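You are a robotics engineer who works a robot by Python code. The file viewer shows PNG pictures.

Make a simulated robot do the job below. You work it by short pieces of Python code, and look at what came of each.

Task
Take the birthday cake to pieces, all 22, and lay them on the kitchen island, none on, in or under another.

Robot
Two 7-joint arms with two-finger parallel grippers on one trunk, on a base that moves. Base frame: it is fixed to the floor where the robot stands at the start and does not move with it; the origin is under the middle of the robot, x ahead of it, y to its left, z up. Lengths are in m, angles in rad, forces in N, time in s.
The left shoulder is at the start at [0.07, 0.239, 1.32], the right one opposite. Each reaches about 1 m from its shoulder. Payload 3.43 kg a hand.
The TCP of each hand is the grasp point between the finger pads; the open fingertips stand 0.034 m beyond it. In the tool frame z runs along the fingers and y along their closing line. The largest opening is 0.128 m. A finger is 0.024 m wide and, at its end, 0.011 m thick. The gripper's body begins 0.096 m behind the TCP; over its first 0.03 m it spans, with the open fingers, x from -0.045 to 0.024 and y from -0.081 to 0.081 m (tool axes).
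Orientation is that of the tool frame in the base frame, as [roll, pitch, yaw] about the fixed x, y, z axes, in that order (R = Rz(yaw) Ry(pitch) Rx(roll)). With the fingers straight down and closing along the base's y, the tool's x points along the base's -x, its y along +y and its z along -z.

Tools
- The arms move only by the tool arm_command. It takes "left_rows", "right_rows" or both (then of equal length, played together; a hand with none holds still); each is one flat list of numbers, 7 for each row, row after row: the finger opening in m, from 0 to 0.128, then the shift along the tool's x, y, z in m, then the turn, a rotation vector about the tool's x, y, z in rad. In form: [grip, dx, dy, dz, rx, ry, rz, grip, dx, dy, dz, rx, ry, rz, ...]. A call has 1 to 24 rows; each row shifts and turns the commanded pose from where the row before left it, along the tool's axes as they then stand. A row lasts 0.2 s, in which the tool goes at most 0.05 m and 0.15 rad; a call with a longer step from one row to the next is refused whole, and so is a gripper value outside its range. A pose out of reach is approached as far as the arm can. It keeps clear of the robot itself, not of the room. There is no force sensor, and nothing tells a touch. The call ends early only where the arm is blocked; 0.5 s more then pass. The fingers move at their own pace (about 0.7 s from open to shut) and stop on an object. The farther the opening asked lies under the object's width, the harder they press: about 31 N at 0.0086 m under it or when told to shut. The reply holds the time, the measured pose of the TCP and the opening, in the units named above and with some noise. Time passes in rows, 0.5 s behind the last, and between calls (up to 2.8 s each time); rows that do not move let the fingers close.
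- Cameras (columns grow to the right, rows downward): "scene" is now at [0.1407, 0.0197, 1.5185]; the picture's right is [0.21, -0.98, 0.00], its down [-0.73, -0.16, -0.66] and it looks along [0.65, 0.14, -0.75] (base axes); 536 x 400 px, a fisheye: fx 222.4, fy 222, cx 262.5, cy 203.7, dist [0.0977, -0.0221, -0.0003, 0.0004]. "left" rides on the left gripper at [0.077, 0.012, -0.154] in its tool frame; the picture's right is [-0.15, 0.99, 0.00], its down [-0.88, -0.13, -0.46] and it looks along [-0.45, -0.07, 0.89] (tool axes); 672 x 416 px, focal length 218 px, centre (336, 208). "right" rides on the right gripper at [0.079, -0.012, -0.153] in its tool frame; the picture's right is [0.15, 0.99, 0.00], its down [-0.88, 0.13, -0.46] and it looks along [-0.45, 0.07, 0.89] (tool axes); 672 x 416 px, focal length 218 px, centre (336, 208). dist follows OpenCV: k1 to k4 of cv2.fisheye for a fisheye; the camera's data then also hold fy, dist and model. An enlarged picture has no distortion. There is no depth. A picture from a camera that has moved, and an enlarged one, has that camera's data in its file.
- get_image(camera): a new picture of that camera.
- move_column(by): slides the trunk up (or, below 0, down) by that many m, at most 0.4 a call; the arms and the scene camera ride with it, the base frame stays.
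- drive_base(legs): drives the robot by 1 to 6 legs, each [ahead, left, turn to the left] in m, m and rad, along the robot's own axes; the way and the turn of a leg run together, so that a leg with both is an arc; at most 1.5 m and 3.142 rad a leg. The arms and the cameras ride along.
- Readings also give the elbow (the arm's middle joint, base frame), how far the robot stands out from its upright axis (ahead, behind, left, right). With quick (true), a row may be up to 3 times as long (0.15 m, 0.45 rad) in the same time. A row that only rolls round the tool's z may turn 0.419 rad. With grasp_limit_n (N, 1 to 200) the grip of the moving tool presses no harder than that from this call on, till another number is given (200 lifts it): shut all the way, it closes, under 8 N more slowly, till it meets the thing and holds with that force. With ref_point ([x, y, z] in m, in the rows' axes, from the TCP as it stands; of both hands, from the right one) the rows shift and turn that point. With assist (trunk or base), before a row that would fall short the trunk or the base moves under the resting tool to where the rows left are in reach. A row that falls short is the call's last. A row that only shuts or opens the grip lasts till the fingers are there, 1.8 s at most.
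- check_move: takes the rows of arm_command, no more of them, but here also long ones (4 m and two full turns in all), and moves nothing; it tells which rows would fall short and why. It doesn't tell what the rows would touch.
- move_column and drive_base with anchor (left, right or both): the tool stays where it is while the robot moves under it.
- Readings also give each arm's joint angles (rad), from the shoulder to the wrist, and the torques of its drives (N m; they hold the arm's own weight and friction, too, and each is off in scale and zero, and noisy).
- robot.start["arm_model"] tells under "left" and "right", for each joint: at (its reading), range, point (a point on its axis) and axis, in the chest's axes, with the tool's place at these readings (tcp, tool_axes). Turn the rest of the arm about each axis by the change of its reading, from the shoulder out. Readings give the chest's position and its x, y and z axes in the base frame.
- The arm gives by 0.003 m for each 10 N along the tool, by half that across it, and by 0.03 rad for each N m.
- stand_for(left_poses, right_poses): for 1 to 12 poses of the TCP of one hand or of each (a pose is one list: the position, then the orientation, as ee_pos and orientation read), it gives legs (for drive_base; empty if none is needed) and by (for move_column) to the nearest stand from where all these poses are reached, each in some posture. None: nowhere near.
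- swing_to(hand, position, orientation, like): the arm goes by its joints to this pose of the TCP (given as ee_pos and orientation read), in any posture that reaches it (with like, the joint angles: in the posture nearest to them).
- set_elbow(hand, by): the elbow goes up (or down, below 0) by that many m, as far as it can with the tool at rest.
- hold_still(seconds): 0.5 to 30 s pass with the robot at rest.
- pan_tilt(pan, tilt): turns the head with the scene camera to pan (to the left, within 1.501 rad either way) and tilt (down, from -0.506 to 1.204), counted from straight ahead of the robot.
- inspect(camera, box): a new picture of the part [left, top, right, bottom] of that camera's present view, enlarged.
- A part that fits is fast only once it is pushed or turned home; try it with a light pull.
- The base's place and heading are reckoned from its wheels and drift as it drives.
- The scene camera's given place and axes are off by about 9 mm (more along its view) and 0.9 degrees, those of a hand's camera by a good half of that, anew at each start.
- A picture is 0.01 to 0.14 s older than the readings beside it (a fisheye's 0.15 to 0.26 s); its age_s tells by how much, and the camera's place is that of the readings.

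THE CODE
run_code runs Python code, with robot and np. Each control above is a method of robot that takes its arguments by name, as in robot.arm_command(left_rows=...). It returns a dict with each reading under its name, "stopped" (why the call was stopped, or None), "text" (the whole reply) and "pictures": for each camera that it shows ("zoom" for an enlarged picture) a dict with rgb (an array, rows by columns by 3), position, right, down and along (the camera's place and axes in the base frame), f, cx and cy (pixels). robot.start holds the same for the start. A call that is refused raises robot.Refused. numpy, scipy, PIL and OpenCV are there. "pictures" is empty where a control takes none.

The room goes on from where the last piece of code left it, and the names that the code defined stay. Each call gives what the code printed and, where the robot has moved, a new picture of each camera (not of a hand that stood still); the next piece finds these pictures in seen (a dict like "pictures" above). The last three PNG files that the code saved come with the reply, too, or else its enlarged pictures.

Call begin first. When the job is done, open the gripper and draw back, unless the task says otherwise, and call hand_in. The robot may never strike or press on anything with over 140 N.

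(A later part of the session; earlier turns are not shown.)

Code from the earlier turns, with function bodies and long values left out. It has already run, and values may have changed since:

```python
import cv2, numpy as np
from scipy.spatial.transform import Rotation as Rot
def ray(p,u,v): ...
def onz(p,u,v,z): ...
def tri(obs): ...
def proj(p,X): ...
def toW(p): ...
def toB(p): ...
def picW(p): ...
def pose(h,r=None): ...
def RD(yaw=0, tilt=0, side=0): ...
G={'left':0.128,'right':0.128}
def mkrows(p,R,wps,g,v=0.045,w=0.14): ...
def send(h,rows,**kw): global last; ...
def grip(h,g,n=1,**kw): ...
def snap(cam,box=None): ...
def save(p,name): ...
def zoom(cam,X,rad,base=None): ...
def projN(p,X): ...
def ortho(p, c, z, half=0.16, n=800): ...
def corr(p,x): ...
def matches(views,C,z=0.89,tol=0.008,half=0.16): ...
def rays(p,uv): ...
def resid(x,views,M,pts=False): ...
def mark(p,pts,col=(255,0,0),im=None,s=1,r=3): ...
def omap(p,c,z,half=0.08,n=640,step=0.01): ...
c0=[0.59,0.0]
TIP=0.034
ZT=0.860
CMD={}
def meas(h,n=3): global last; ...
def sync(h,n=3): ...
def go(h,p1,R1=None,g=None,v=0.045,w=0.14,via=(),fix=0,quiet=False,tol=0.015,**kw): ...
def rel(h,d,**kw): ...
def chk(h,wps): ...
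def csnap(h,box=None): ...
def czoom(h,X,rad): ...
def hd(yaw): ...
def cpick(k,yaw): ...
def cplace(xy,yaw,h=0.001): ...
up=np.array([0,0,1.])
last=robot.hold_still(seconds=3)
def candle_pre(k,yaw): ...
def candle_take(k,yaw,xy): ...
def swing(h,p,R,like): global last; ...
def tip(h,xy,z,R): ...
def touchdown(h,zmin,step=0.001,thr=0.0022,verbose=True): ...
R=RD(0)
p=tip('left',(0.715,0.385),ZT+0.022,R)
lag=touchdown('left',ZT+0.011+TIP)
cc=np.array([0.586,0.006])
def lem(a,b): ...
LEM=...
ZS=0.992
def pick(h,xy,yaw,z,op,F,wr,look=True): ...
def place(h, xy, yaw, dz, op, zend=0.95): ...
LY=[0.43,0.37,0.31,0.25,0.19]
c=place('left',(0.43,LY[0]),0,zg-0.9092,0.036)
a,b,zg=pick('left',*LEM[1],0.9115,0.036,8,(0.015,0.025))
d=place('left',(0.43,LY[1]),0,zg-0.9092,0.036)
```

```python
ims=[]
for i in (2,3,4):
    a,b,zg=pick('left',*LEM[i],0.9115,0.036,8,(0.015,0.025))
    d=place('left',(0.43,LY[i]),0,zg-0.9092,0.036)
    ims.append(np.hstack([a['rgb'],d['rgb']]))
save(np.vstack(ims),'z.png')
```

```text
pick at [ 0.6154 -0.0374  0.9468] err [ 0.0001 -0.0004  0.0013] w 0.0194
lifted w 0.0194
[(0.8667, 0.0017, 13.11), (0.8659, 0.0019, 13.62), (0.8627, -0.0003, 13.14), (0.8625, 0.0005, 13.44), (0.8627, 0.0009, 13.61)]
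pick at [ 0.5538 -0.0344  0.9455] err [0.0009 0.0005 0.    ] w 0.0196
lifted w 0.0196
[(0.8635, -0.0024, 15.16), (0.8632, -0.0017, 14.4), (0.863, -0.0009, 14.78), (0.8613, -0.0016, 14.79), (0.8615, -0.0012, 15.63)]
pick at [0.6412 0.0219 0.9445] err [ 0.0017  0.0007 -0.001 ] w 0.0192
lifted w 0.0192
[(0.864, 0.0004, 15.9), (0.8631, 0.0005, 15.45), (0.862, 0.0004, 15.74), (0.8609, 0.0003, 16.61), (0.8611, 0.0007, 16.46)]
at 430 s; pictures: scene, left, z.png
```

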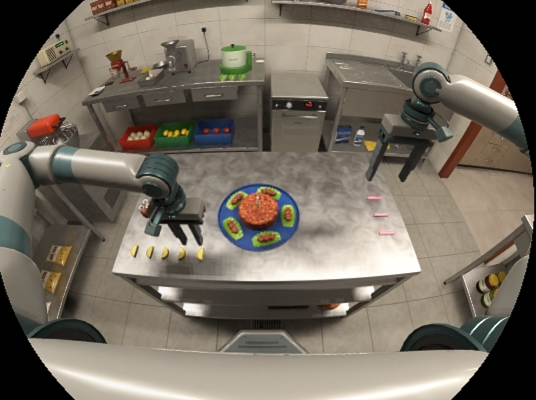

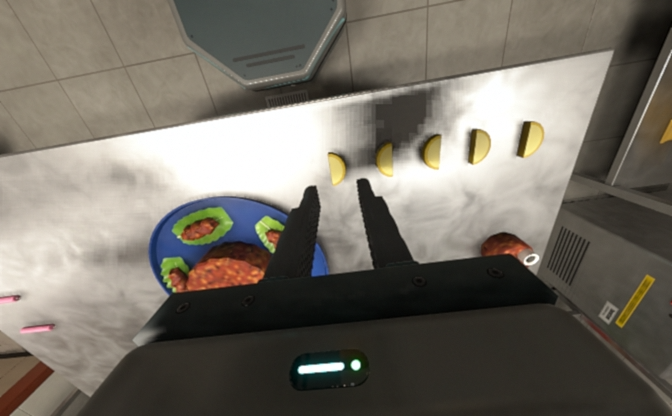

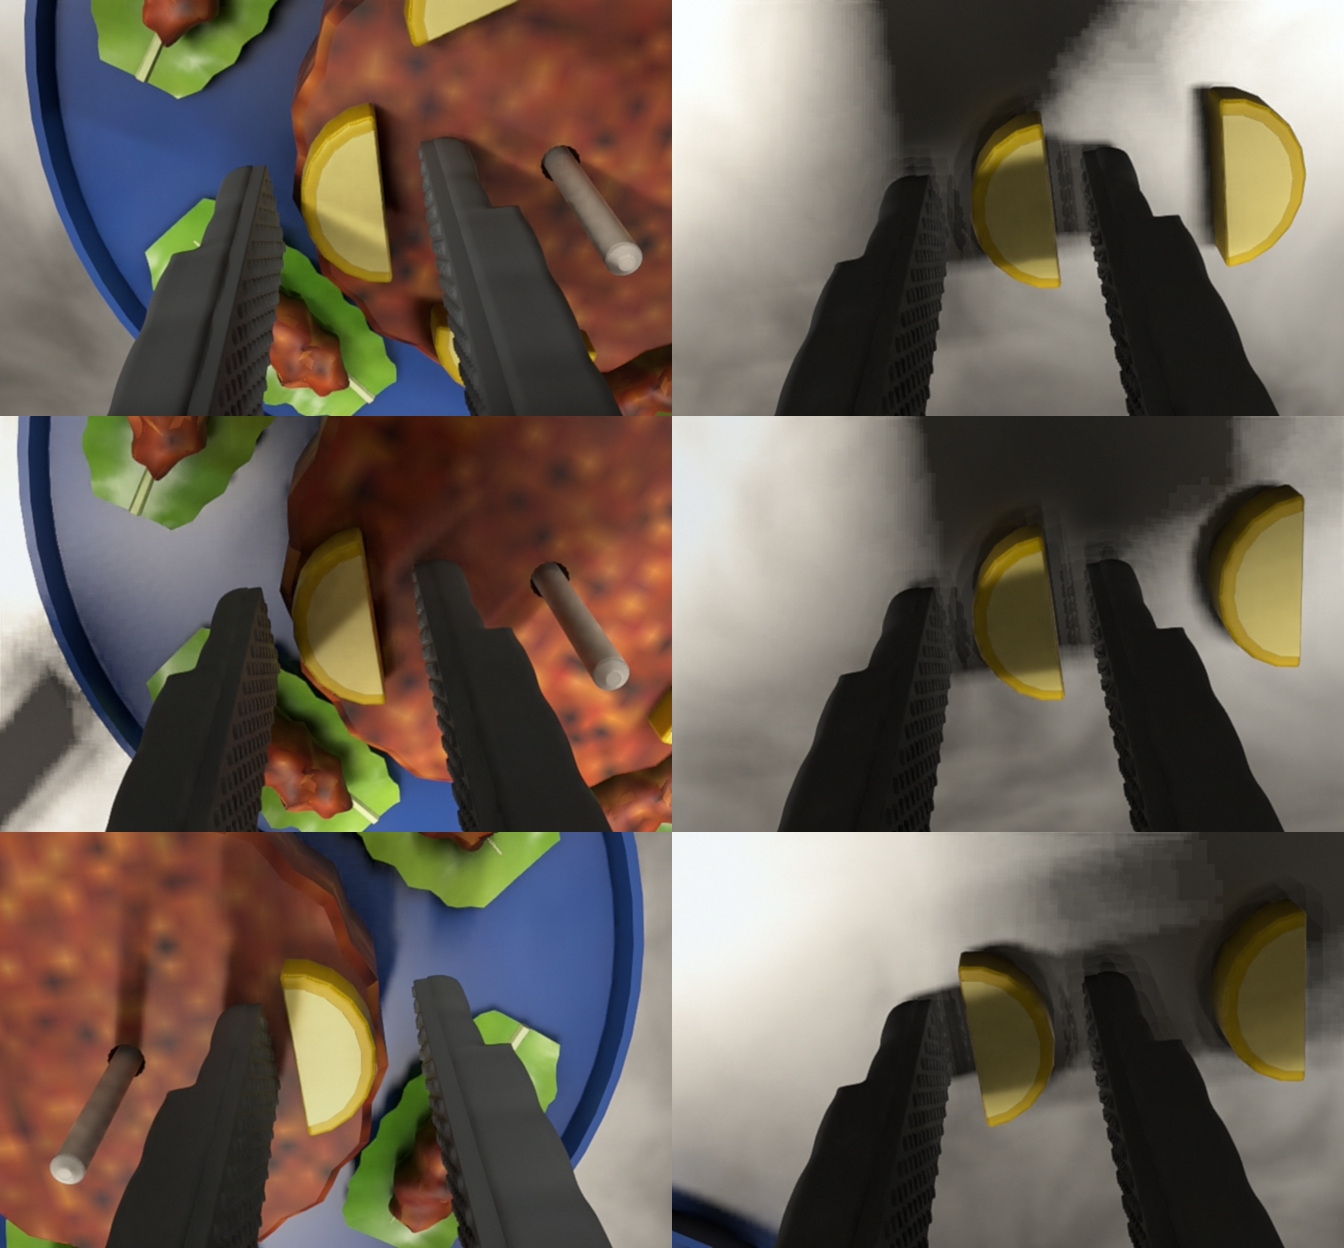

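```python
go('left',[0.665,-0.005,1.06],RD(0),g=0.128,via=[([0.43,0.19,1.06],RD(0))],fix=1)
za=czoom('left',[0.586,0.006,0.905],0.10);print(za['position'])
N=960;half=0.08
im,_=ortho(za,cc,0.9065,half,N)
hsv=cv2.cvtColor(im,cv2.COLOR_RGB2HSV)
m=((im[...,0].astype(int)>im[...,1]*1.15)&(im[...,0].astype(int)>im[...,2]*1.2)).astype(np.uint8)
m=cv2.morphologyEx(m,cv2.MORPH_OPEN,np.ones((5,5)))
cs,_=cv2.findContours(m,cv2.RETR_EXTERNAL,cv2.CHAIN_APPROX_NONE);cn=max(cs,key=cv2.contourArea)
Pt=np.c_[cc[0]+half-(cn[:,0,1]+.5)/6000,cc[1]+half-(cn[:,0,0]+.5)/6000]
print('mean',(Pt.max(0)+Pt.min(0))/2)
for a_ in range(0,180,6):
    d=hd(a_)[:2];s=(Pt-cc)@d;print(a_,'%.4f %.4f %.4f'%(s.min(),s.max(),s.max()-s.min()))
o=omap(za,cc,0.9065,half,N);cv2.drawContours(o,[cn],-1,(255,255,0),1);save(o,'o.png')
```

```text
left at [ 0.6626 -0.0043  1.0594] err 0.0025 0.004 grip 0.1278
[0.5848 0.0064 1.2135]
mean [0.5866 0.0055]
0 -0.0661 0.0672 0.1333
6 -0.0664 0.0676 0.1341
12 -0.0661 0.0673 0.1333
18 -0.0659 0.0670 0.1329
24 -0.0664 0.0675 0.1339
30 -0.0663 0.0673 0.1336
36 -0.0655 0.0674 0.1329
42 -0.0663 0.0681 0.1345
48 -0.0664 0.0682 0.1346
54 -0.0658 0.0675 0.1334
60 -0.0663 0.0672 0.1335
66 -0.0667 0.0674 0.1341
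72 -0.0664 0.0670 0.1333
78 -0.0673 0.0667 0.1340
84 -0.0679 0.0671 0.1350
90 -0.0677 0.0668 0.1345
96 -0.0671 0.0664 0.1334
102 -0.0670 0.0671 0.1341
108 -0.0671 0.0671 0.1342
114 -0.0665 0.0664 0.1329
120 -0.0670 0.0668 0.1339
126 -0.0674 0.0671 0.1344
132 -0.0670 0.0666 0.1336
138 -0.0671 0.0659 0.1330
144 -0.0677 0.0664 0.1341
150 -0.0676 0.0662 0.1338
156 -0.0669 0.0655 0.1324
162 -0.0677 0.0662 0.1339
168 -0.0677 0.0662 0.1340
174 -0.0671 0.0655 0.1326
at 435 s; pictures: scene, left, o.png
```

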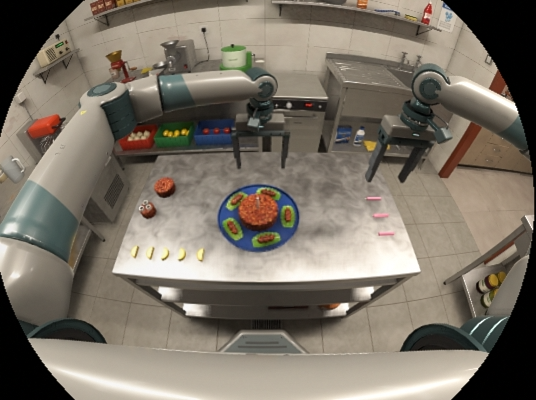

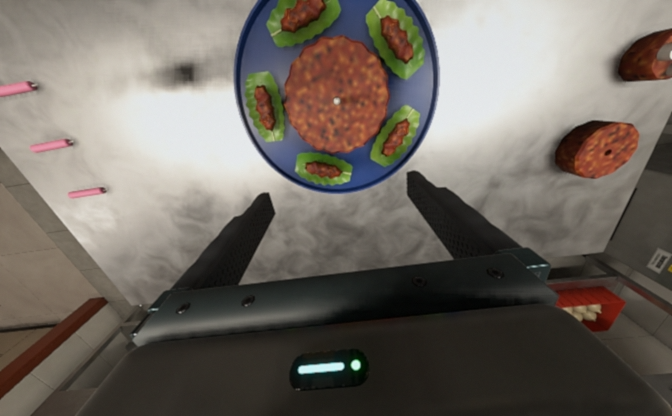

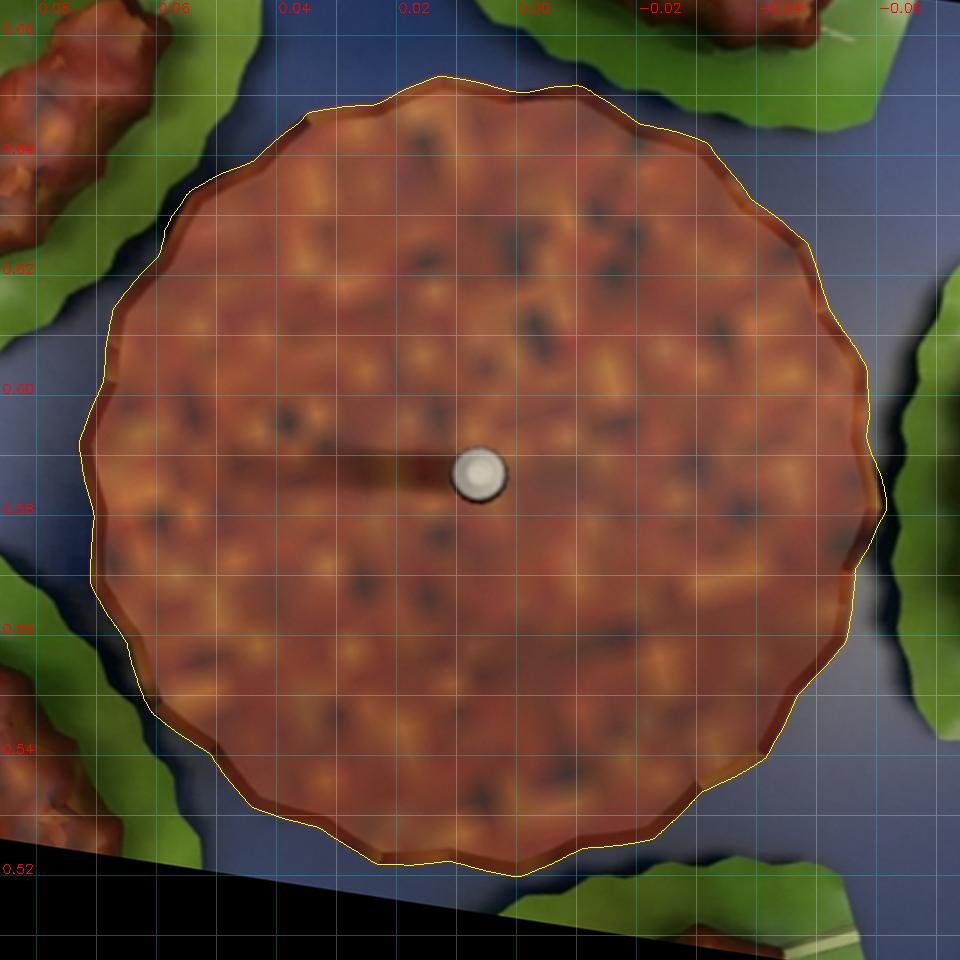

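```python
R=RD(0);p=tip('left',(0.5867,0.006),0.942,R)
go('left',p+0.04*up,R,g=0.025,fix=1)
go('left',p,R,v=0.012,fix=1)
print(grip('left',0.0,n=3,grasp_limit_n=3))
print(grip('left',0.0,n=3))
s1=snap('scene',[215,165,305,255]);r1=czoom('right',[0.586,0.006,0.93],0.06)
rel('left',[0,0,0.006],v=0.002)
last=robot.hold_still(seconds=0.5)
s2=snap('scene',[215,165,305,255]);r2=czoom('right',[0.586,0.006,0.93],0.06)
save(np.hstack([s1['rgb'],s2['rgb']]),'s.png');save(np.hstack([r1['rgb'],r2['rgb']]),'z.png')
```

```text
left at [0.5866 0.0078 1.0156] err 0.0010 0.005 grip 0.0703
left at [0.5878 0.0074 0.9754] err 0.0007 0.006 grip 0.0258
0.0067
0.0068
left at [0.5869 0.0068 0.9755] err 0.0066 0.003 grip 0.0068
at 447 s; pictures: scene, left, s.png, z.png
```

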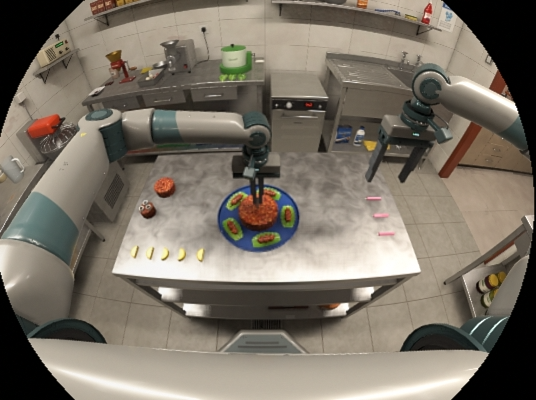

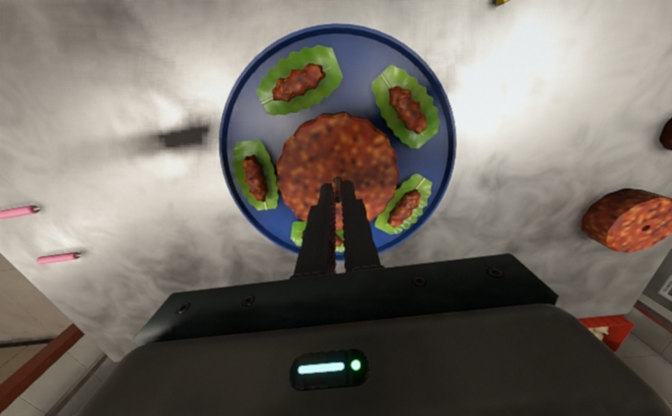

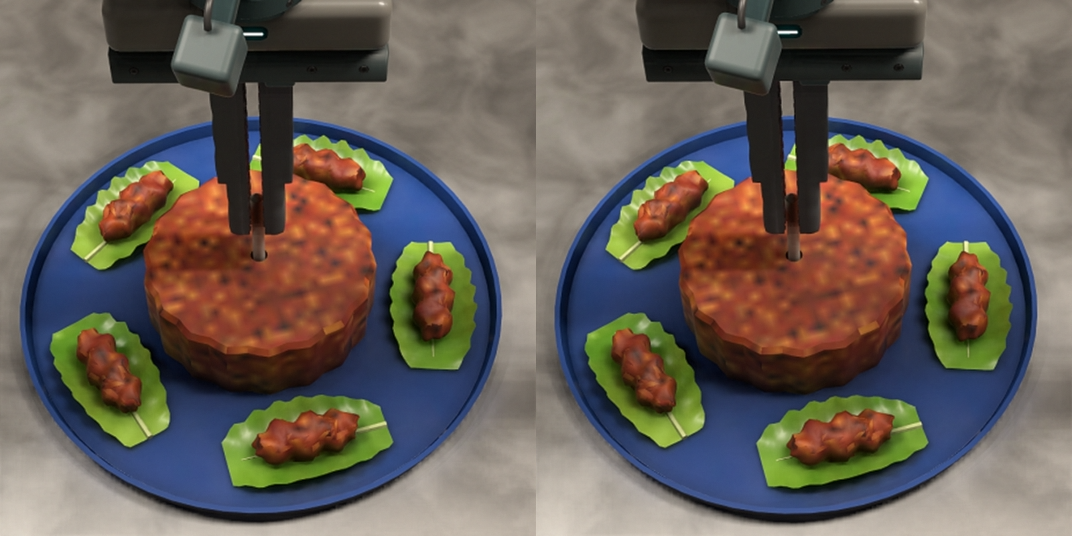

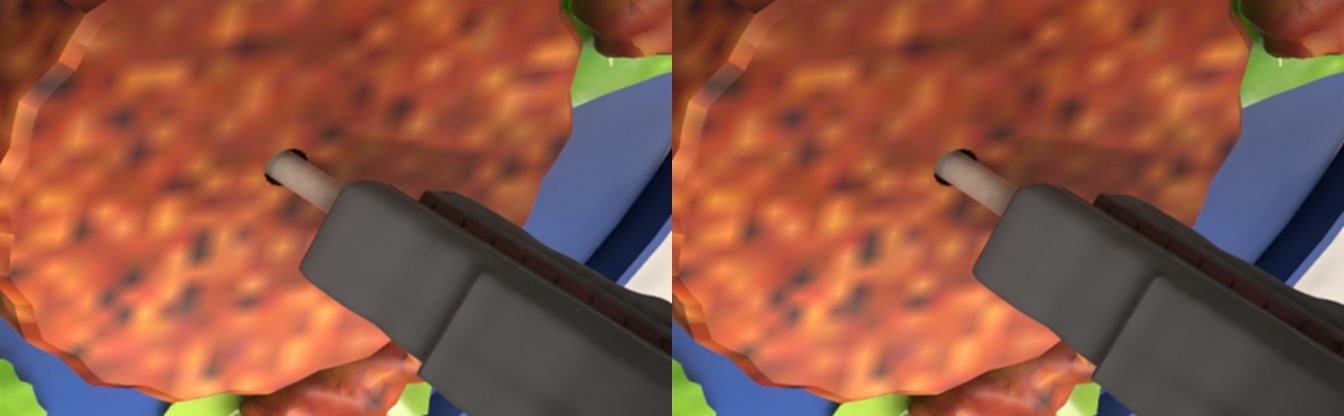

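```python
print(last['left_joint torques'])
rel('left',[0,0,-0.006],v=0.002)
print(last['left_joint torques'])
grip('left',0.012,n=2);grip('left',0.03,n=2)
rel('left',[0,0,0.06],v=0.015,quiet=True)
go('left',[0.56,0.25,1.06],RD(0),g=0.09)
sync('right')
for h,sg in(('left',1),('right',-1)):
    R=RD(-90*sg,0)
    print(h,chk(h,[([0.586,0.006+sg*0.12,1.05],R),([0.586,0.006+sg*0.075,0.915],R),([0.586,0.006+sg*0.075,1.04],R),([0.586,0.26+sg*0.075,1.04],R),([0.586,0.26+sg*0.075,0.91],R)]) if h=='right' else chk(h,[([0.586,0.006+sg*0.12,1.05],R),([0.586,0.006+sg*0.075,0.915],R)]))
```

```text
[28.26, -1.4, 11.36, 1.81, 0.14, 0.22, 0.11]
left at [0.5871 0.0064 0.9779] err 0.0022 0.004 grip 0.0066
[22.34, -1.53, 8.32, 1.42, -0.19, 0.65, 0.16]
left at [0.5591 0.2501 1.0585] err 0.0017 0.002 grip 0.0904
left every row is in reach
right right hand would fall short: row 7, 8 (row 7: the arm would meet the other arm; short by 0.014 m and 0.0 rad; the last pose is in reach with the trunk moved by -0.35 m; with assist the robot looks for a place from which the rows are in reach)
at 454 s; pictures: scene, left
```

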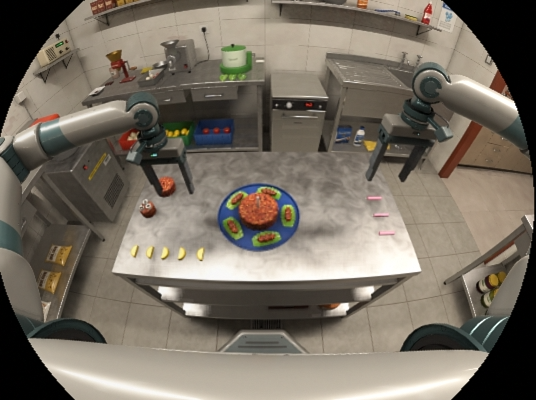

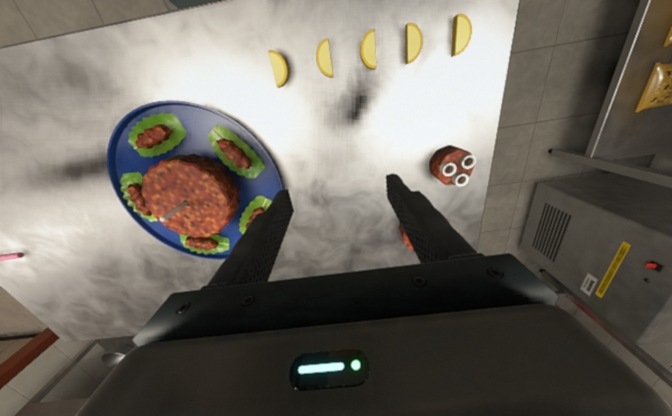

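```python
TC=np.array([0.5866,0.0057]);YW=-24.5
R=RD(YW)
def chord(d,z): return tip('left',TC-(d+0.012)*hd(YW)[:2],z,R)
go('left',chord(0.029,0.99),R,g=0.128,fix=1)
go('left',chord(0.029,0.92),R,v=0.02,fix=1)
z0=czoom('left',np.r_[TC,0.90]-0.02*hd(YW),0.10)
go('left',chord(0.029,0.879),R,v=0.008,fix=1)
z1=czoom('left',np.r_[TC,0.89]-0.02*hd(YW),0.10)
s1=snap('scene',[222,175,297,250])
save(np.hstack([z0['rgb'],z1['rgb']]),'z.png');save(s1,'s.png')
```

```text
left at [0.5517 0.0231 1.0245] err 0.0015 0.008 grip 0.1281
left at [0.5477 0.0243 0.9551] err 0.0031 0.005 grip 0.1281
left at [0.5511 0.0243 0.9119] err 0.0014 0.005 grip 0.1281
at 466 s; pictures: scene, left, z.png, s.png
```

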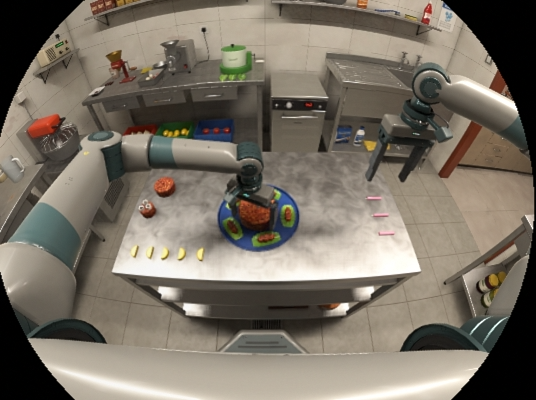

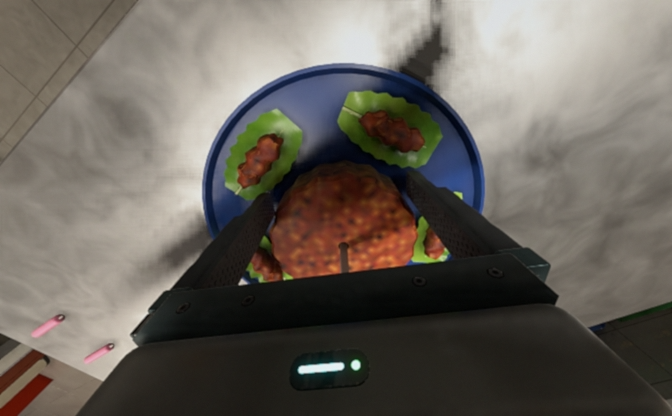

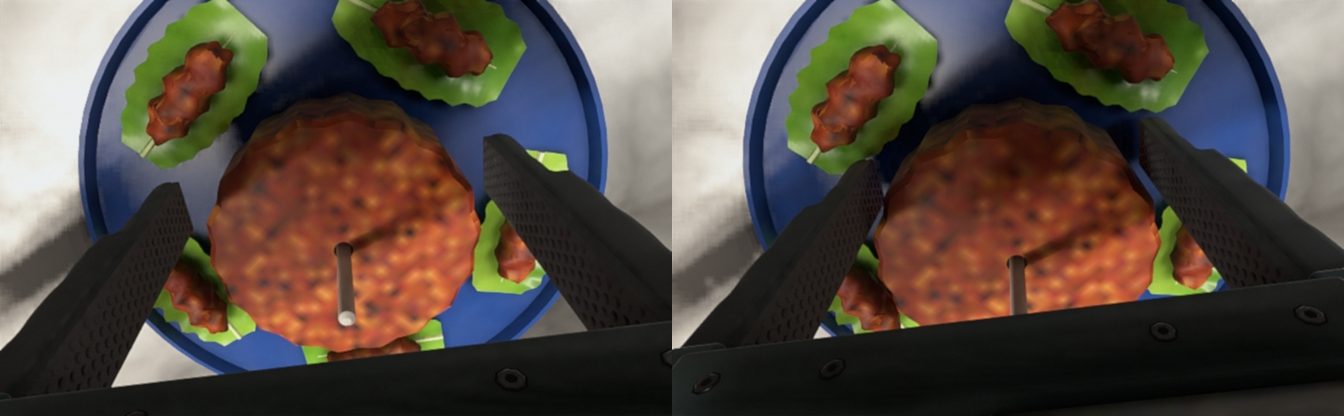

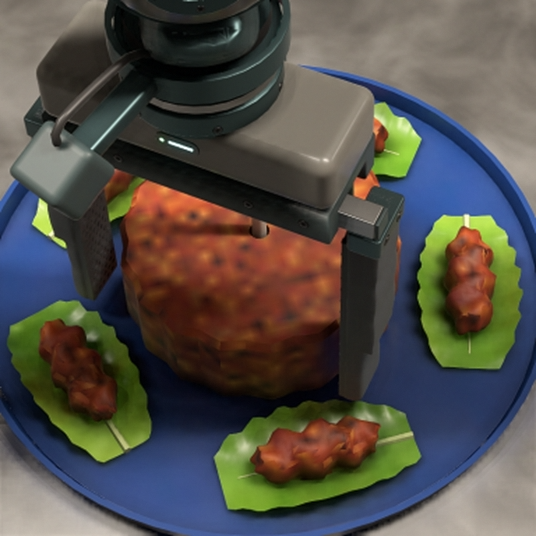

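```python
Xd=onz(z1,344.5,260.5,0.909);print(Xd,z1['R'].T@(Xd-z1['tcp']))
Xd0=onz(z0,343,248,0.909);print(Xd0,z0['R'].T@(Xd0-z0['tcp']))
go('left',chord(0.0215,0.879),R,v=0.002,fix=1)
z1=czoom('left',np.r_[TC,0.89]-0.025*hd(YW),0.085)
print(meas('left'),last['left_joint torques'])
for F in (10,20,30):
    print(F,grip('left',0.0,n=3,grasp_limit_n=F))
print(meas('left'),last['left_joint torques'],last['left_grip_width'])
z2=czoom('left',np.r_[TC,0.89]-0.025*hd(YW),0.085)
save(np.vstack([z1['rgb'],z2['rgb']]),'z.png')
```

```text
[0.5835 0.0081 0.909 ] [-0.0362 -0.0014  0.003 ]
[0.5835 0.0074 0.909 ] [-0.0395 -0.0003  0.0462]
left at [0.5572 0.0208 0.9132] err 0.0003 0.002 grip 0.1281
(array([0.5575, 0.021 , 0.914 ]), array([[-0.9096,  0.4156, -0.0007],
       [ 0.4156,  0.9096,  0.001 ],
       [ 0.001 ,  0.0006, -1.    ]])) [22.21, -0.39, 7.04, 1.79, -0.26, 0.53, 0.21]
10 0.128
20 0.1279
30 0.1275
(array([0.5579, 0.0212, 0.914 ]), array([[-0.9093,  0.4162, -0.004 ],
       [ 0.4162,  0.9093,  0.0016],
       [ 0.0043, -0.0003, -1.    ]])) [21.09, 0.63, 7.61, 3.1, 0.21, 0.88, 0.17] 0.1274
at 474 s; pictures: scene, left, z.png
```

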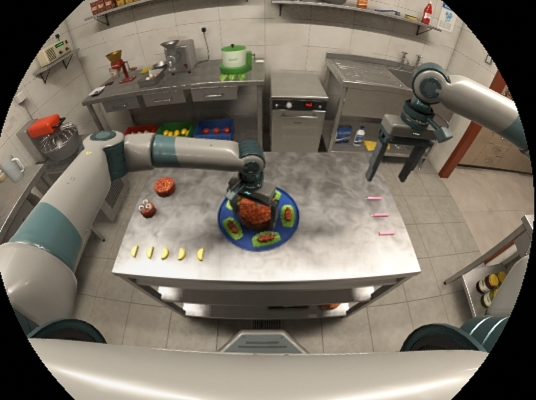

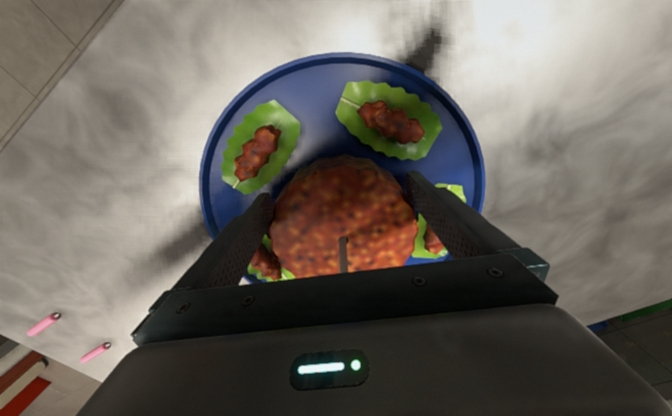

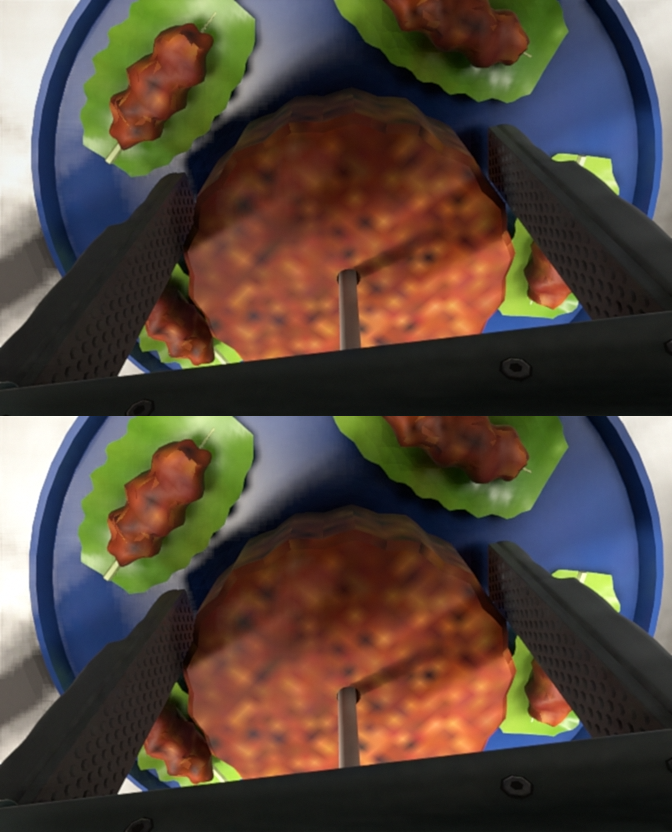

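```python
s0=snap('scene',[212,172,307,257]);a0=csnap('left',[255,140,435,280])
rel('left',[0,0,0.012],v=0.002)
s1=snap('scene',[212,172,307,257]);a1=csnap('left',[255,140,435,280])
for i in range(4):
    last=robot.hold_still(seconds=3);print(last['left_grip_width'],pose('left')[0],last['left_orientation'],last['left_joint torques'])
s2=snap('scene',[212,172,307,257]);a2=csnap('left',[255,140,435,280])
def flow(a,b,box):
    g=lambda p:cv2.cvtColor(np.asarray(p['rgb']),cv2.COLOR_RGB2GRAY)[box[1]:box[3],box[0]:box[2]].astype(np.float32)
    A,B=g(a),g(b);return np.round(cv2.phaseCorrelate(A,B,cv2.createHanningWindow(A.shape[::-1],cv2.CV_32F))[0],2)
print(flow(a0,a1,(220,120,450,270)),flow(a1,a2,(220,120,450,270)))
save(np.hstack([s0['rgb'],s2['rgb']]),'s.png');save(np.hstack([a0['rgb'],a2['rgb']]),'z.png')
```

```text
left at [0.5586 0.0216 0.9207] err 0.0046 0.012 grip 0.1276
0.1276 [0.5579 0.0205 0.9209] [3.141, -0.012, 3.139] [24.3, -1.01, 8.69, 2.22, 0.01, 0.49, 0.22]
0.1276 [0.5579 0.0205 0.9209] [3.141, -0.012, 3.139] [24.64, -0.69, 8.94, 3.22, -0.03, 0.57, 0.33]
0.1276 [0.5579 0.0205 0.9209] [3.141, -0.012, 3.139] [24.64, -0.98, 8.8, 3.11, -0.03, 0.51, 0.21]
0.1276 [0.5579 0.0205 0.9209] [3.141, -0.012, 3.139] [24.24, -1.33, 9.03, 3.12, -0.08, 0.56, 0.3]
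[-0.02  0.02] [0.   0.01]
at 487 s; pictures: scene, left, s.png, z.png
```

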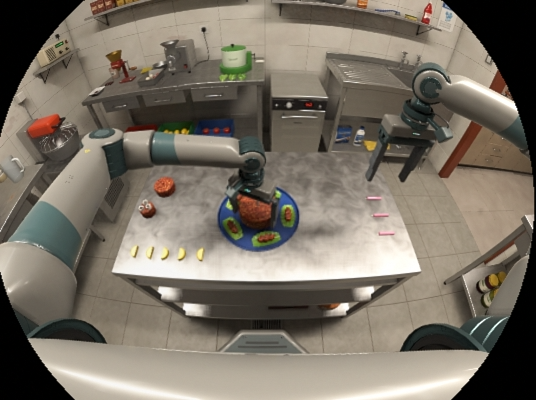

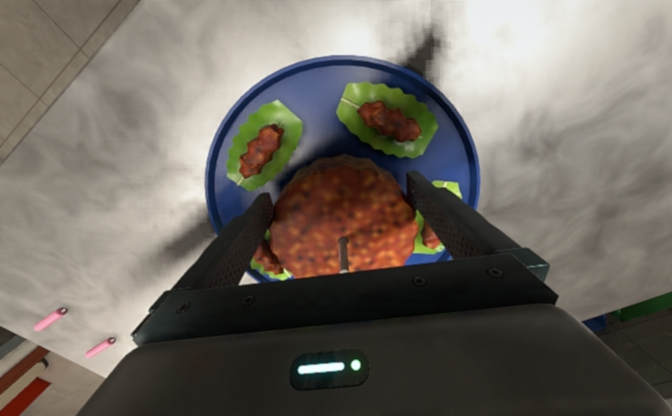

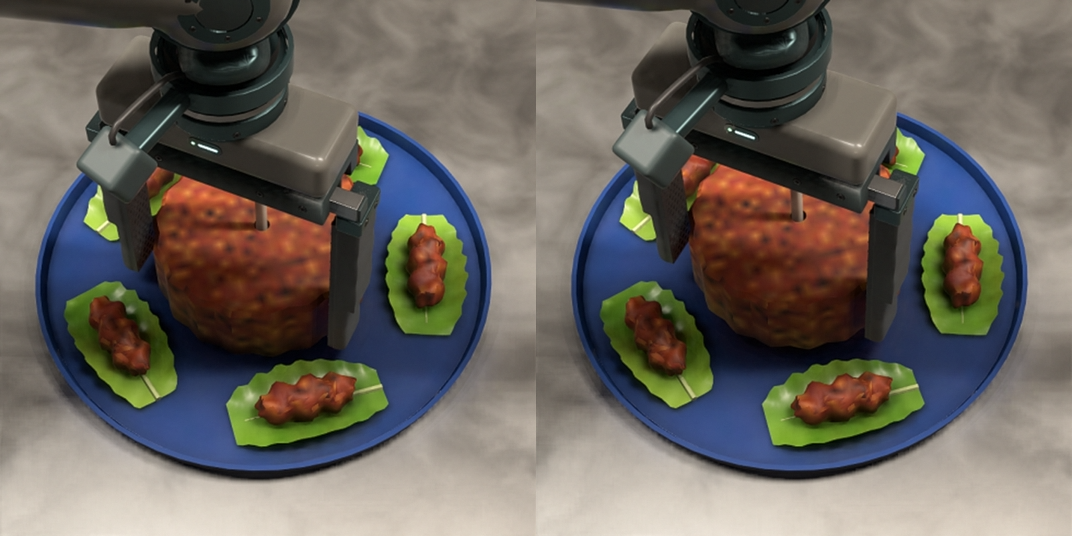

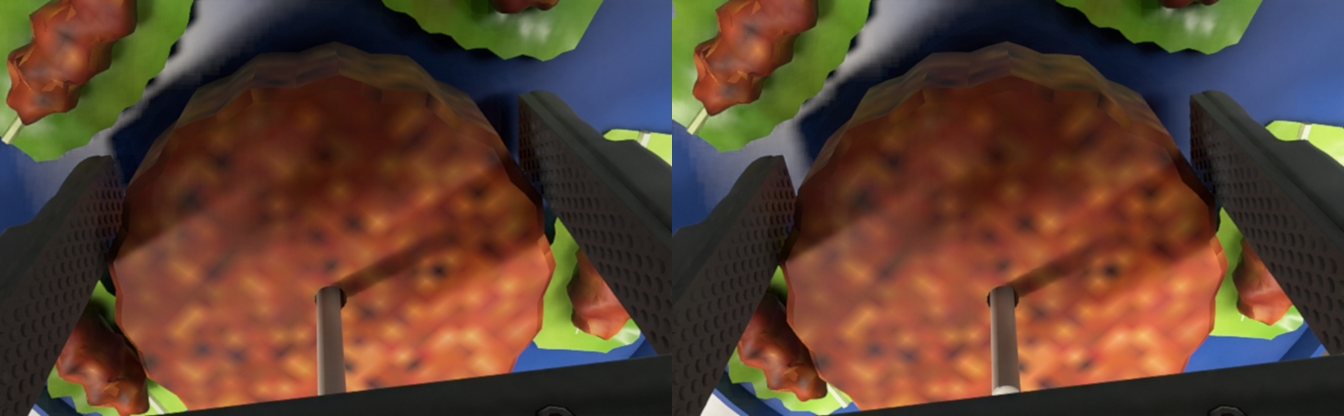

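```python
Rdes=RD(YW);xy0=np.array([0.5578,0.0210])
def servo_step(h,xy,Rdes,dz,v=0.003,gain=0.7):
    p,R=meas(h,2);pc,Rc=CMD[h]
    dR=Rot.from_rotvec(gain*Rot.from_matrix(Rdes@R.T).as_rotvec()).as_matrix()
    d=np.r_[gain*(xy-p[:2]),0]
    rows=mkrows(pc,Rc,[(pc+d,dR@Rc),(pc+d+dz*up,dR@Rc)],G[h],v=v)
    okk=send(h,rows);CMD[h]=(pc+d+dz*up,dR@Rc)
    p,R=pose(h)
    print(p,'lag %.4f'%(CMD[h][0][2]-p[2]),Rot.from_matrix(R@Rdes.T).as_rotvec(),last[h+'_grip_width'],last[h+'_joint torques'][:4])
    return okk and CMD[h][0][2]-p[2]<0.0075 and last[h+'_grip_width']>0.1262
for i in range(4):
    if not servo_step('left',xy0,Rdes,0.015):break
s2=snap('scene',[212,162,307,257]);a2=csnap('left',[255,140,435,280]);print(flow(a0,a2,(220,120,450,270)))
r2=czoom('right',[0.586,0.006,0.92],0.12)
save(s2,'s.png');save(np.hstack([a2['rgb'],r2['rgb']]),'z.png')
```

```text
[0.5577 0.0218 0.9392] lag 0.0008 [ 0.001   0.0007 -0.002 ] 0.1276 [23.93, -1.78, 9.35, 2.98]
[0.5583 0.02   0.9549] lag 0.0001 [ 0.0005 -0.0002  0.    ] 0.1276 [24.43, -1.04, 9.22, 2.28]
[0.5585 0.0212 0.9693] lag 0.0007 [ 0.0001 -0.0012  0.    ] 0.1276 [24.78, -0.12, 9.11, 2.69]
[0.5575 0.0209 0.9828] lag 0.0022 [ 0.0001 -0.0012  0.    ] 0.1276 [24.25, -0.13, 9.18, 2.5]
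[-0.02  0.58]
at 499 s; pictures: scene, left, s.png, z.png
```

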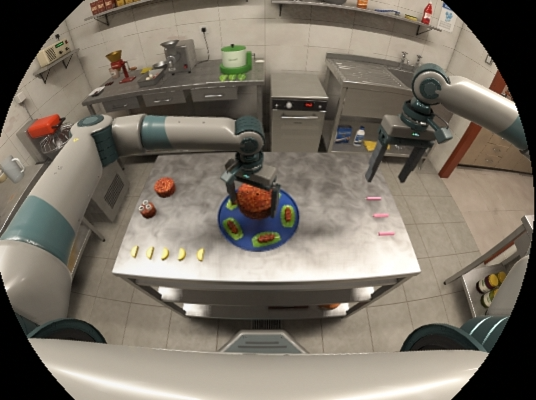

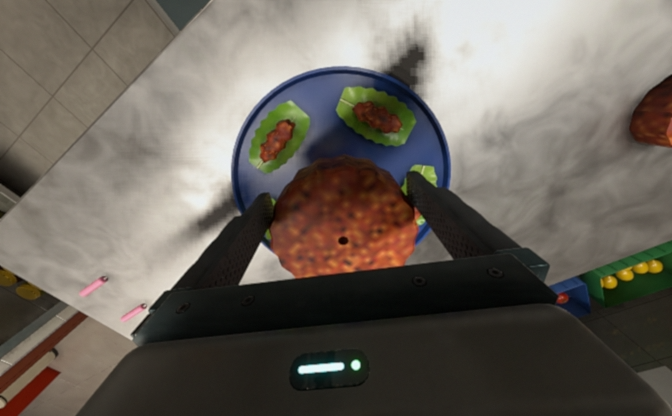

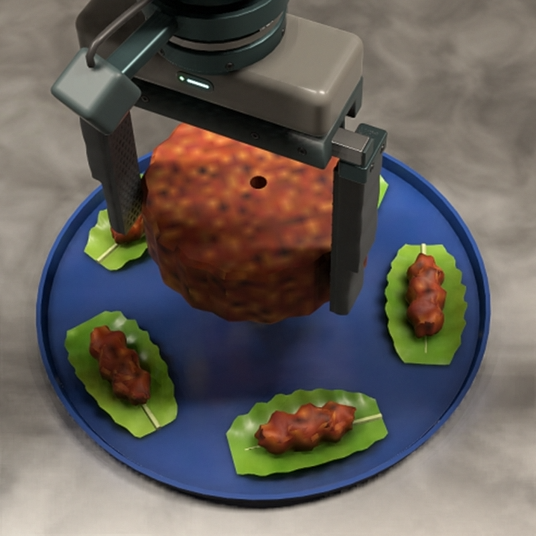

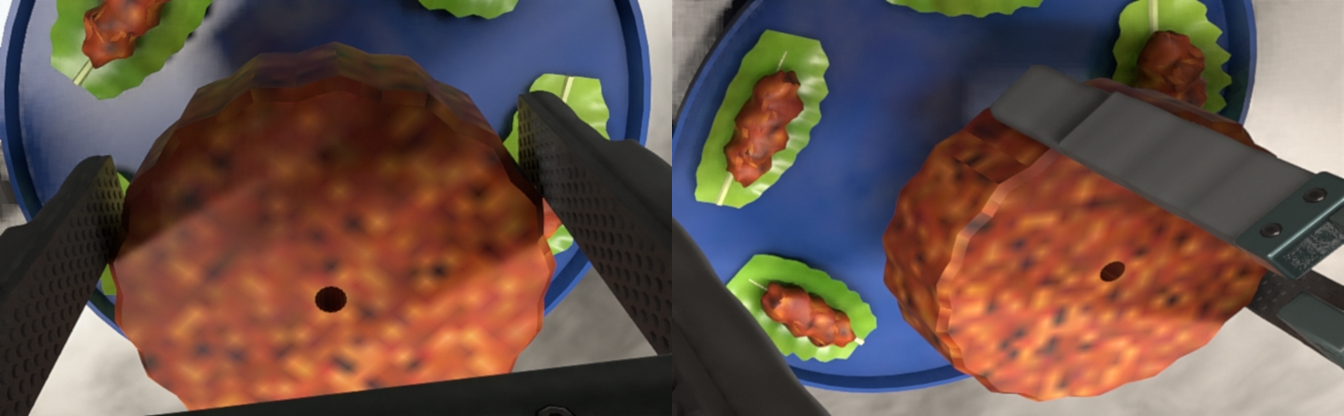

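```python
good=True
for i in range(3):
    if not servo_step('left',xy0,Rdes,0.017):good=False;break
a2=csnap('left',[255,140,435,280]);f=flow(a0,a2,(220,120,450,270));print(f)
s2=snap('scene',[212,152,307,247]);save(s2,'s.png')
if good and np.abs(f).max()<3 and pose('left')[0][2]>1.028:
    for d,v in(([0,0.01,0],0.003),([0,0.235,0],0.014),([0,0.012,0],0.004),([0,0,-0.01],0.004),([0,0,-0.10],0.012)):
        pc,Rc=CMD['left'];send('left',mkrows(pc,Rc,[(pc+np.array(d),Rc)],G['left'],v=v));CMD['left']=(pc+np.array(d),Rc)
        print(pose('left')[0],last['left_grip_width'])
    a2=csnap('left',[255,140,435,280]);print(flow(a0,a2,(220,120,450,270)))
```

```text
[0.5572 0.0219 0.9992] lag 0.0028 [ 0.0001 -0.0012  0.    ] 0.1276 [24.69, 0.21, 9.93, 2.17]
[0.5567 0.0205 1.0173] lag 0.0017 [ 0.0001 -0.0012  0.    ] 0.1276 [24.27, -0.54, 9.49, 1.57]
[0.5584 0.0185 1.0353] lag 0.0007 [ 0.002   0.0057 -0.003 ] 0.1276 [24.03, -0.82, 9.23, 1.09]
[0.08 0.27]
[0.5587 0.0304 1.0346] 0.1276
[0.5592 0.2673 1.0344] 0.1276
[0.5592 0.2763 1.0348] 0.1276
[0.5592 0.2775 1.0248] 0.1276
[0.5604 0.2763 0.9251] 0.1276
[0.02 0.75]
at 517 s; pictures: scene, left, s.png
```

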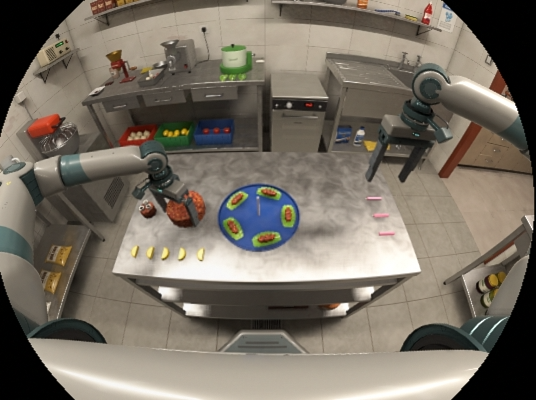

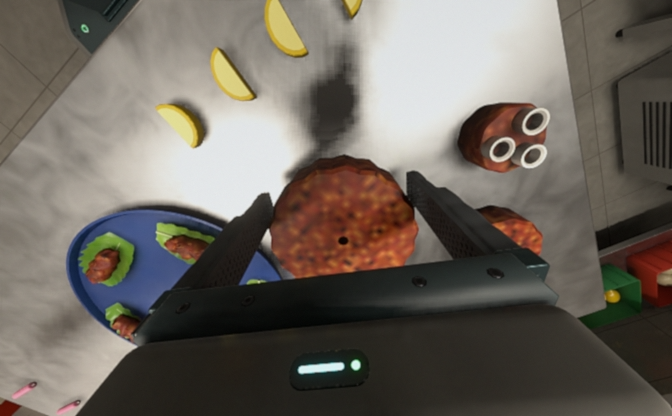

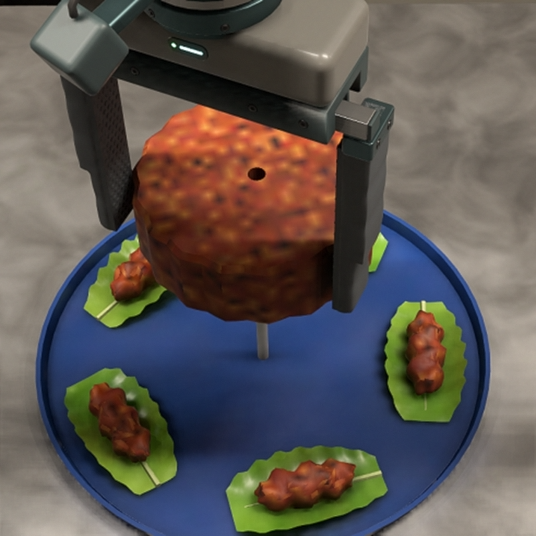

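```python
rel('left',[0,0,-0.011],v=0.003)
lag=touchdown('left',0.898,thr=0.004)
print(meas('left'),lag)
if lag>0.004:
    print(grip('left',0.128,n=4))
    rel('left',-0.012*hd(YW),v=0.003)
    rel('left',[0,0,0.06],v=0.015)
    go('left',[0.52,0.33,1.12],RD(0),via=[(CMD['left'][0]+0.08*up,None)],fix=1)
    save(snap('scene',[110,160,310,280]),'s.png')
```

```text
left at [0.5594 0.2772 0.9132] err 0.0023 0.007 grip 0.1276
[(0.8794, 0.001, 20.61), (0.8788, 0.0014, 20.3), (0.8773, 0.0009, 20.11), (0.8772, 0.0018, 20.89), (0.8758, 0.0014, 21.22), (0.8745, 0.0011, 20.97), (0.8736, 0.0012, 21.09), (0.8733, 0.0019, 19.84), (0.8732, 0.0028, 18.6), (0.8732, 0.0038, 17.41), (0.8728, 0.0044, 16.65)]
(array([0.5609, 0.277 , 0.9065]), array([[-0.9094,  0.4159,  0.0034],
       [ 0.4159,  0.9094, -0.0055],
       [-0.0053, -0.0036, -1.    ]])) 0.004383333333333406
0.128
left at [0.5487 0.2825 0.9044] err 0.0018 0.006 grip 0.128
left at [0.5483 0.2821 0.9633] err 0.0015 0.006 grip 0.128
left at [0.5211 0.3297 1.1195] err 0.0013 0.005 grip 0.128
at 537 s; pictures: scene, left, s.png
```

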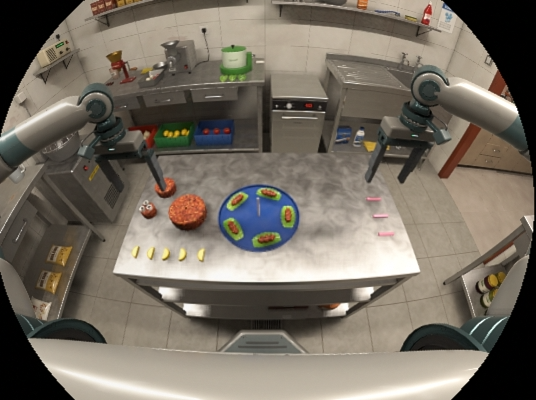

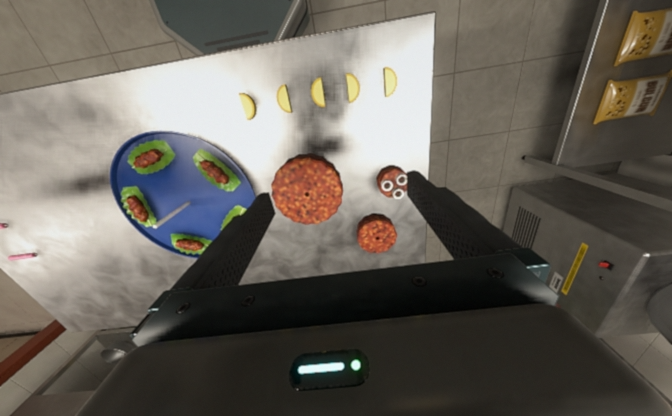

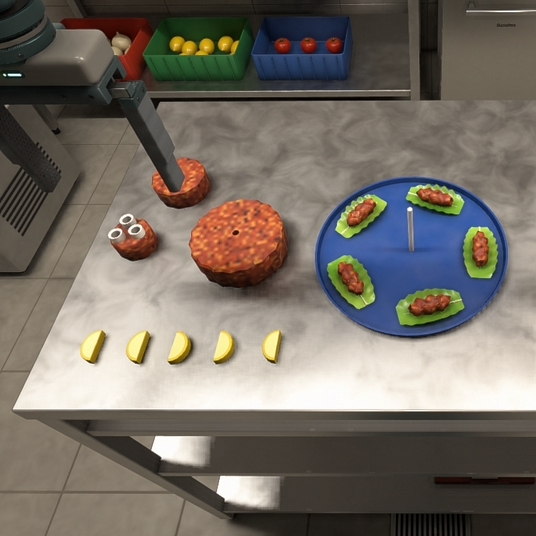

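```python
go('left',[0.48,0.42,1.2],RD(0),quiet=True)
sync('right')
go('right',[0.657,0.014,1.13],RD(0),g=0.128,fix=1)
zo=czoom('right',[0.586,0.006,0.87],0.19);print(zo['position'])
def seg(p,c,z,kind,half=0.16,N=960,amin=3000):
    im,_=ortho(p,c,z,half,N);k=N/2/half
    r_,g_,b_=[im[...,i].astype(int) for i in range(3)]
    red=(r_>g_*1.3)&(r_>b_*1.3)&(r_>35);green=(g_>b_*1.25)&(g_>r_*1.03)&(g_>40)
    m={'red':red,'green':green,'both':red|green}[kind].astype(np.uint8)
    m=cv2.morphologyEx(m,cv2.MORPH_CLOSE,np.ones((7,7)));m=cv2.morphologyEx(m,cv2.MORPH_OPEN,np.ones((5,5)))
    out=[]
    for cn in cv2.findContours(m,cv2.RETR_EXTERNAL,cv2.CHAIN_APPROX_NONE)[0]:
        if cv2.contourArea(cn)<amin:continue
        mm=np.zeros_like(m);cv2.drawContours(mm,[cn],-1,1,-1);vv,uu=np.nonzero(mm)
        P_=np.c_[c[0]+half-(vv+.5)/k,c[1]+half-(uu+.5)/k];mu=P_.mean(0)
        e,U=np.linalg.eigh(np.cov(P_.T));t=U[:,1];n=U[:,0]
        s=(P_-mu)@t;q=(P_-mu)@n
        cen=mu+t*(s.max()+s.min())/2+n*(q.max()+q.min())/2
        out.append(dict(c=cen,yaw=float((np.degrees(np.arctan2(t[1],t[0]))+90)%180-90),L=round(float(np.ptp(s)),4),W=round(float(np.ptp(q)),4)))
    return out
KO=seg(zo,cc,0.877,'red');LE=seg(zo,cc,0.872,'both')
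for k in KO:print('k',k)
for k in LE:print('l',k)
save(omap(zo,cc,0.872,0.16,960),'o.png')
go('right',[0.60,-0.10,1.02],RD(0,40),via=[([0.60,-0.10,1.13],RD(0,10))],fix=1)
za=czoom('right',[0.582,-0.097,0.872],0.045);zb=czoom('right',[0.485,-0.02,0.872],0.05)
save(np.vstack([za['rgb'],zb['rgb']]),'z.png')
```

```text
right at [0.6583 0.0132 1.1313] err 0.0020 0.002 grip 0.1276
[0.5856 0.0034 1.2845]
k {'c': array([ 0.4865, -0.0217]), 'yaw': -74.7530999002966, 'L': 0.06, 'W': 0.0258}
k {'c': array([0.529, 0.091]), 'yaw': 33.59307044586515, 'L': 0.0594, 'W': 0.0259}
k {'c': array([ 0.5807, -0.097 ]), 'yaw': -2.6513281200417964, 'L': 0.0589, 'W': 0.0258}
k {'c': array([0.6497, 0.0858]), 'yaw': -38.90314003747113, 'L': 0.0589, 'W': 0.0256}
k {'c': array([ 0.6817, -0.0308]), 'yaw': 69.66031229876529, 'L': 0.0593, 'W': 0.0252}
l {'c': array([ 0.4873, -0.0216]), 'yaw': -76.10894136628895, 'L': 0.0916, 'W': 0.0488}
l {'c': array([0.5286, 0.0917]), 'yaw': 33.58252880677529, 'L': 0.0909, 'W': 0.0526}
l {'c': array([ 0.5808, -0.0981]), 'yaw': -2.1499193183537386, 'L': 0.0909, 'W': 0.0521}
l {'c': array([0.6503, 0.0863]), 'yaw': -38.683706403293485, 'L': 0.0908, 'W': 0.0522}
l {'c': array([ 0.6827, -0.031 ]), 'yaw': 69.91191857806493, 'L': 0.0908, 'W': 0.0521}
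right at [ 0.6002 -0.0991  1.0192] err 0.0012 0.003 grip 0.1276
Traceback (most recent call last):
  File "code46", line 27, in <module>
    za=czoom('right',[0.582,-0.097,0.872],0.045);zb=czoom('right',[0.485,-0.02,0.872],0.05)
                                                    ~~~~~^^^^^^^^^^^^^^^^^^^^^^^^^^^^^^^^^^
  File "code13", line 35, in czoom
    return csnap(h,[max(0,c[0]-s),max(0,c[1]-s),min(672,c[0]+s),min(416,c[1]+s)])
  File "code13", line 32, in csnap
    def csnap(h,box=None): return corr(snap(h,box),CAL[h])
                                       ~~~~^^^^^^^
  File "code6", line 57, in snap
    r=robot.get_image(camera=cam) if box is None else robot.inspect(camera=cam,box=[int(b) for b in box])
                                                      ~~~~~~~~~~~~~^^^^^^^^^^^^^^^^^^^^^^^^^^^^^^^^^^^^^^
Refused: -46 is not a number from 0 to 416
at 550 s; pictures: scene, right, left, o.png
```

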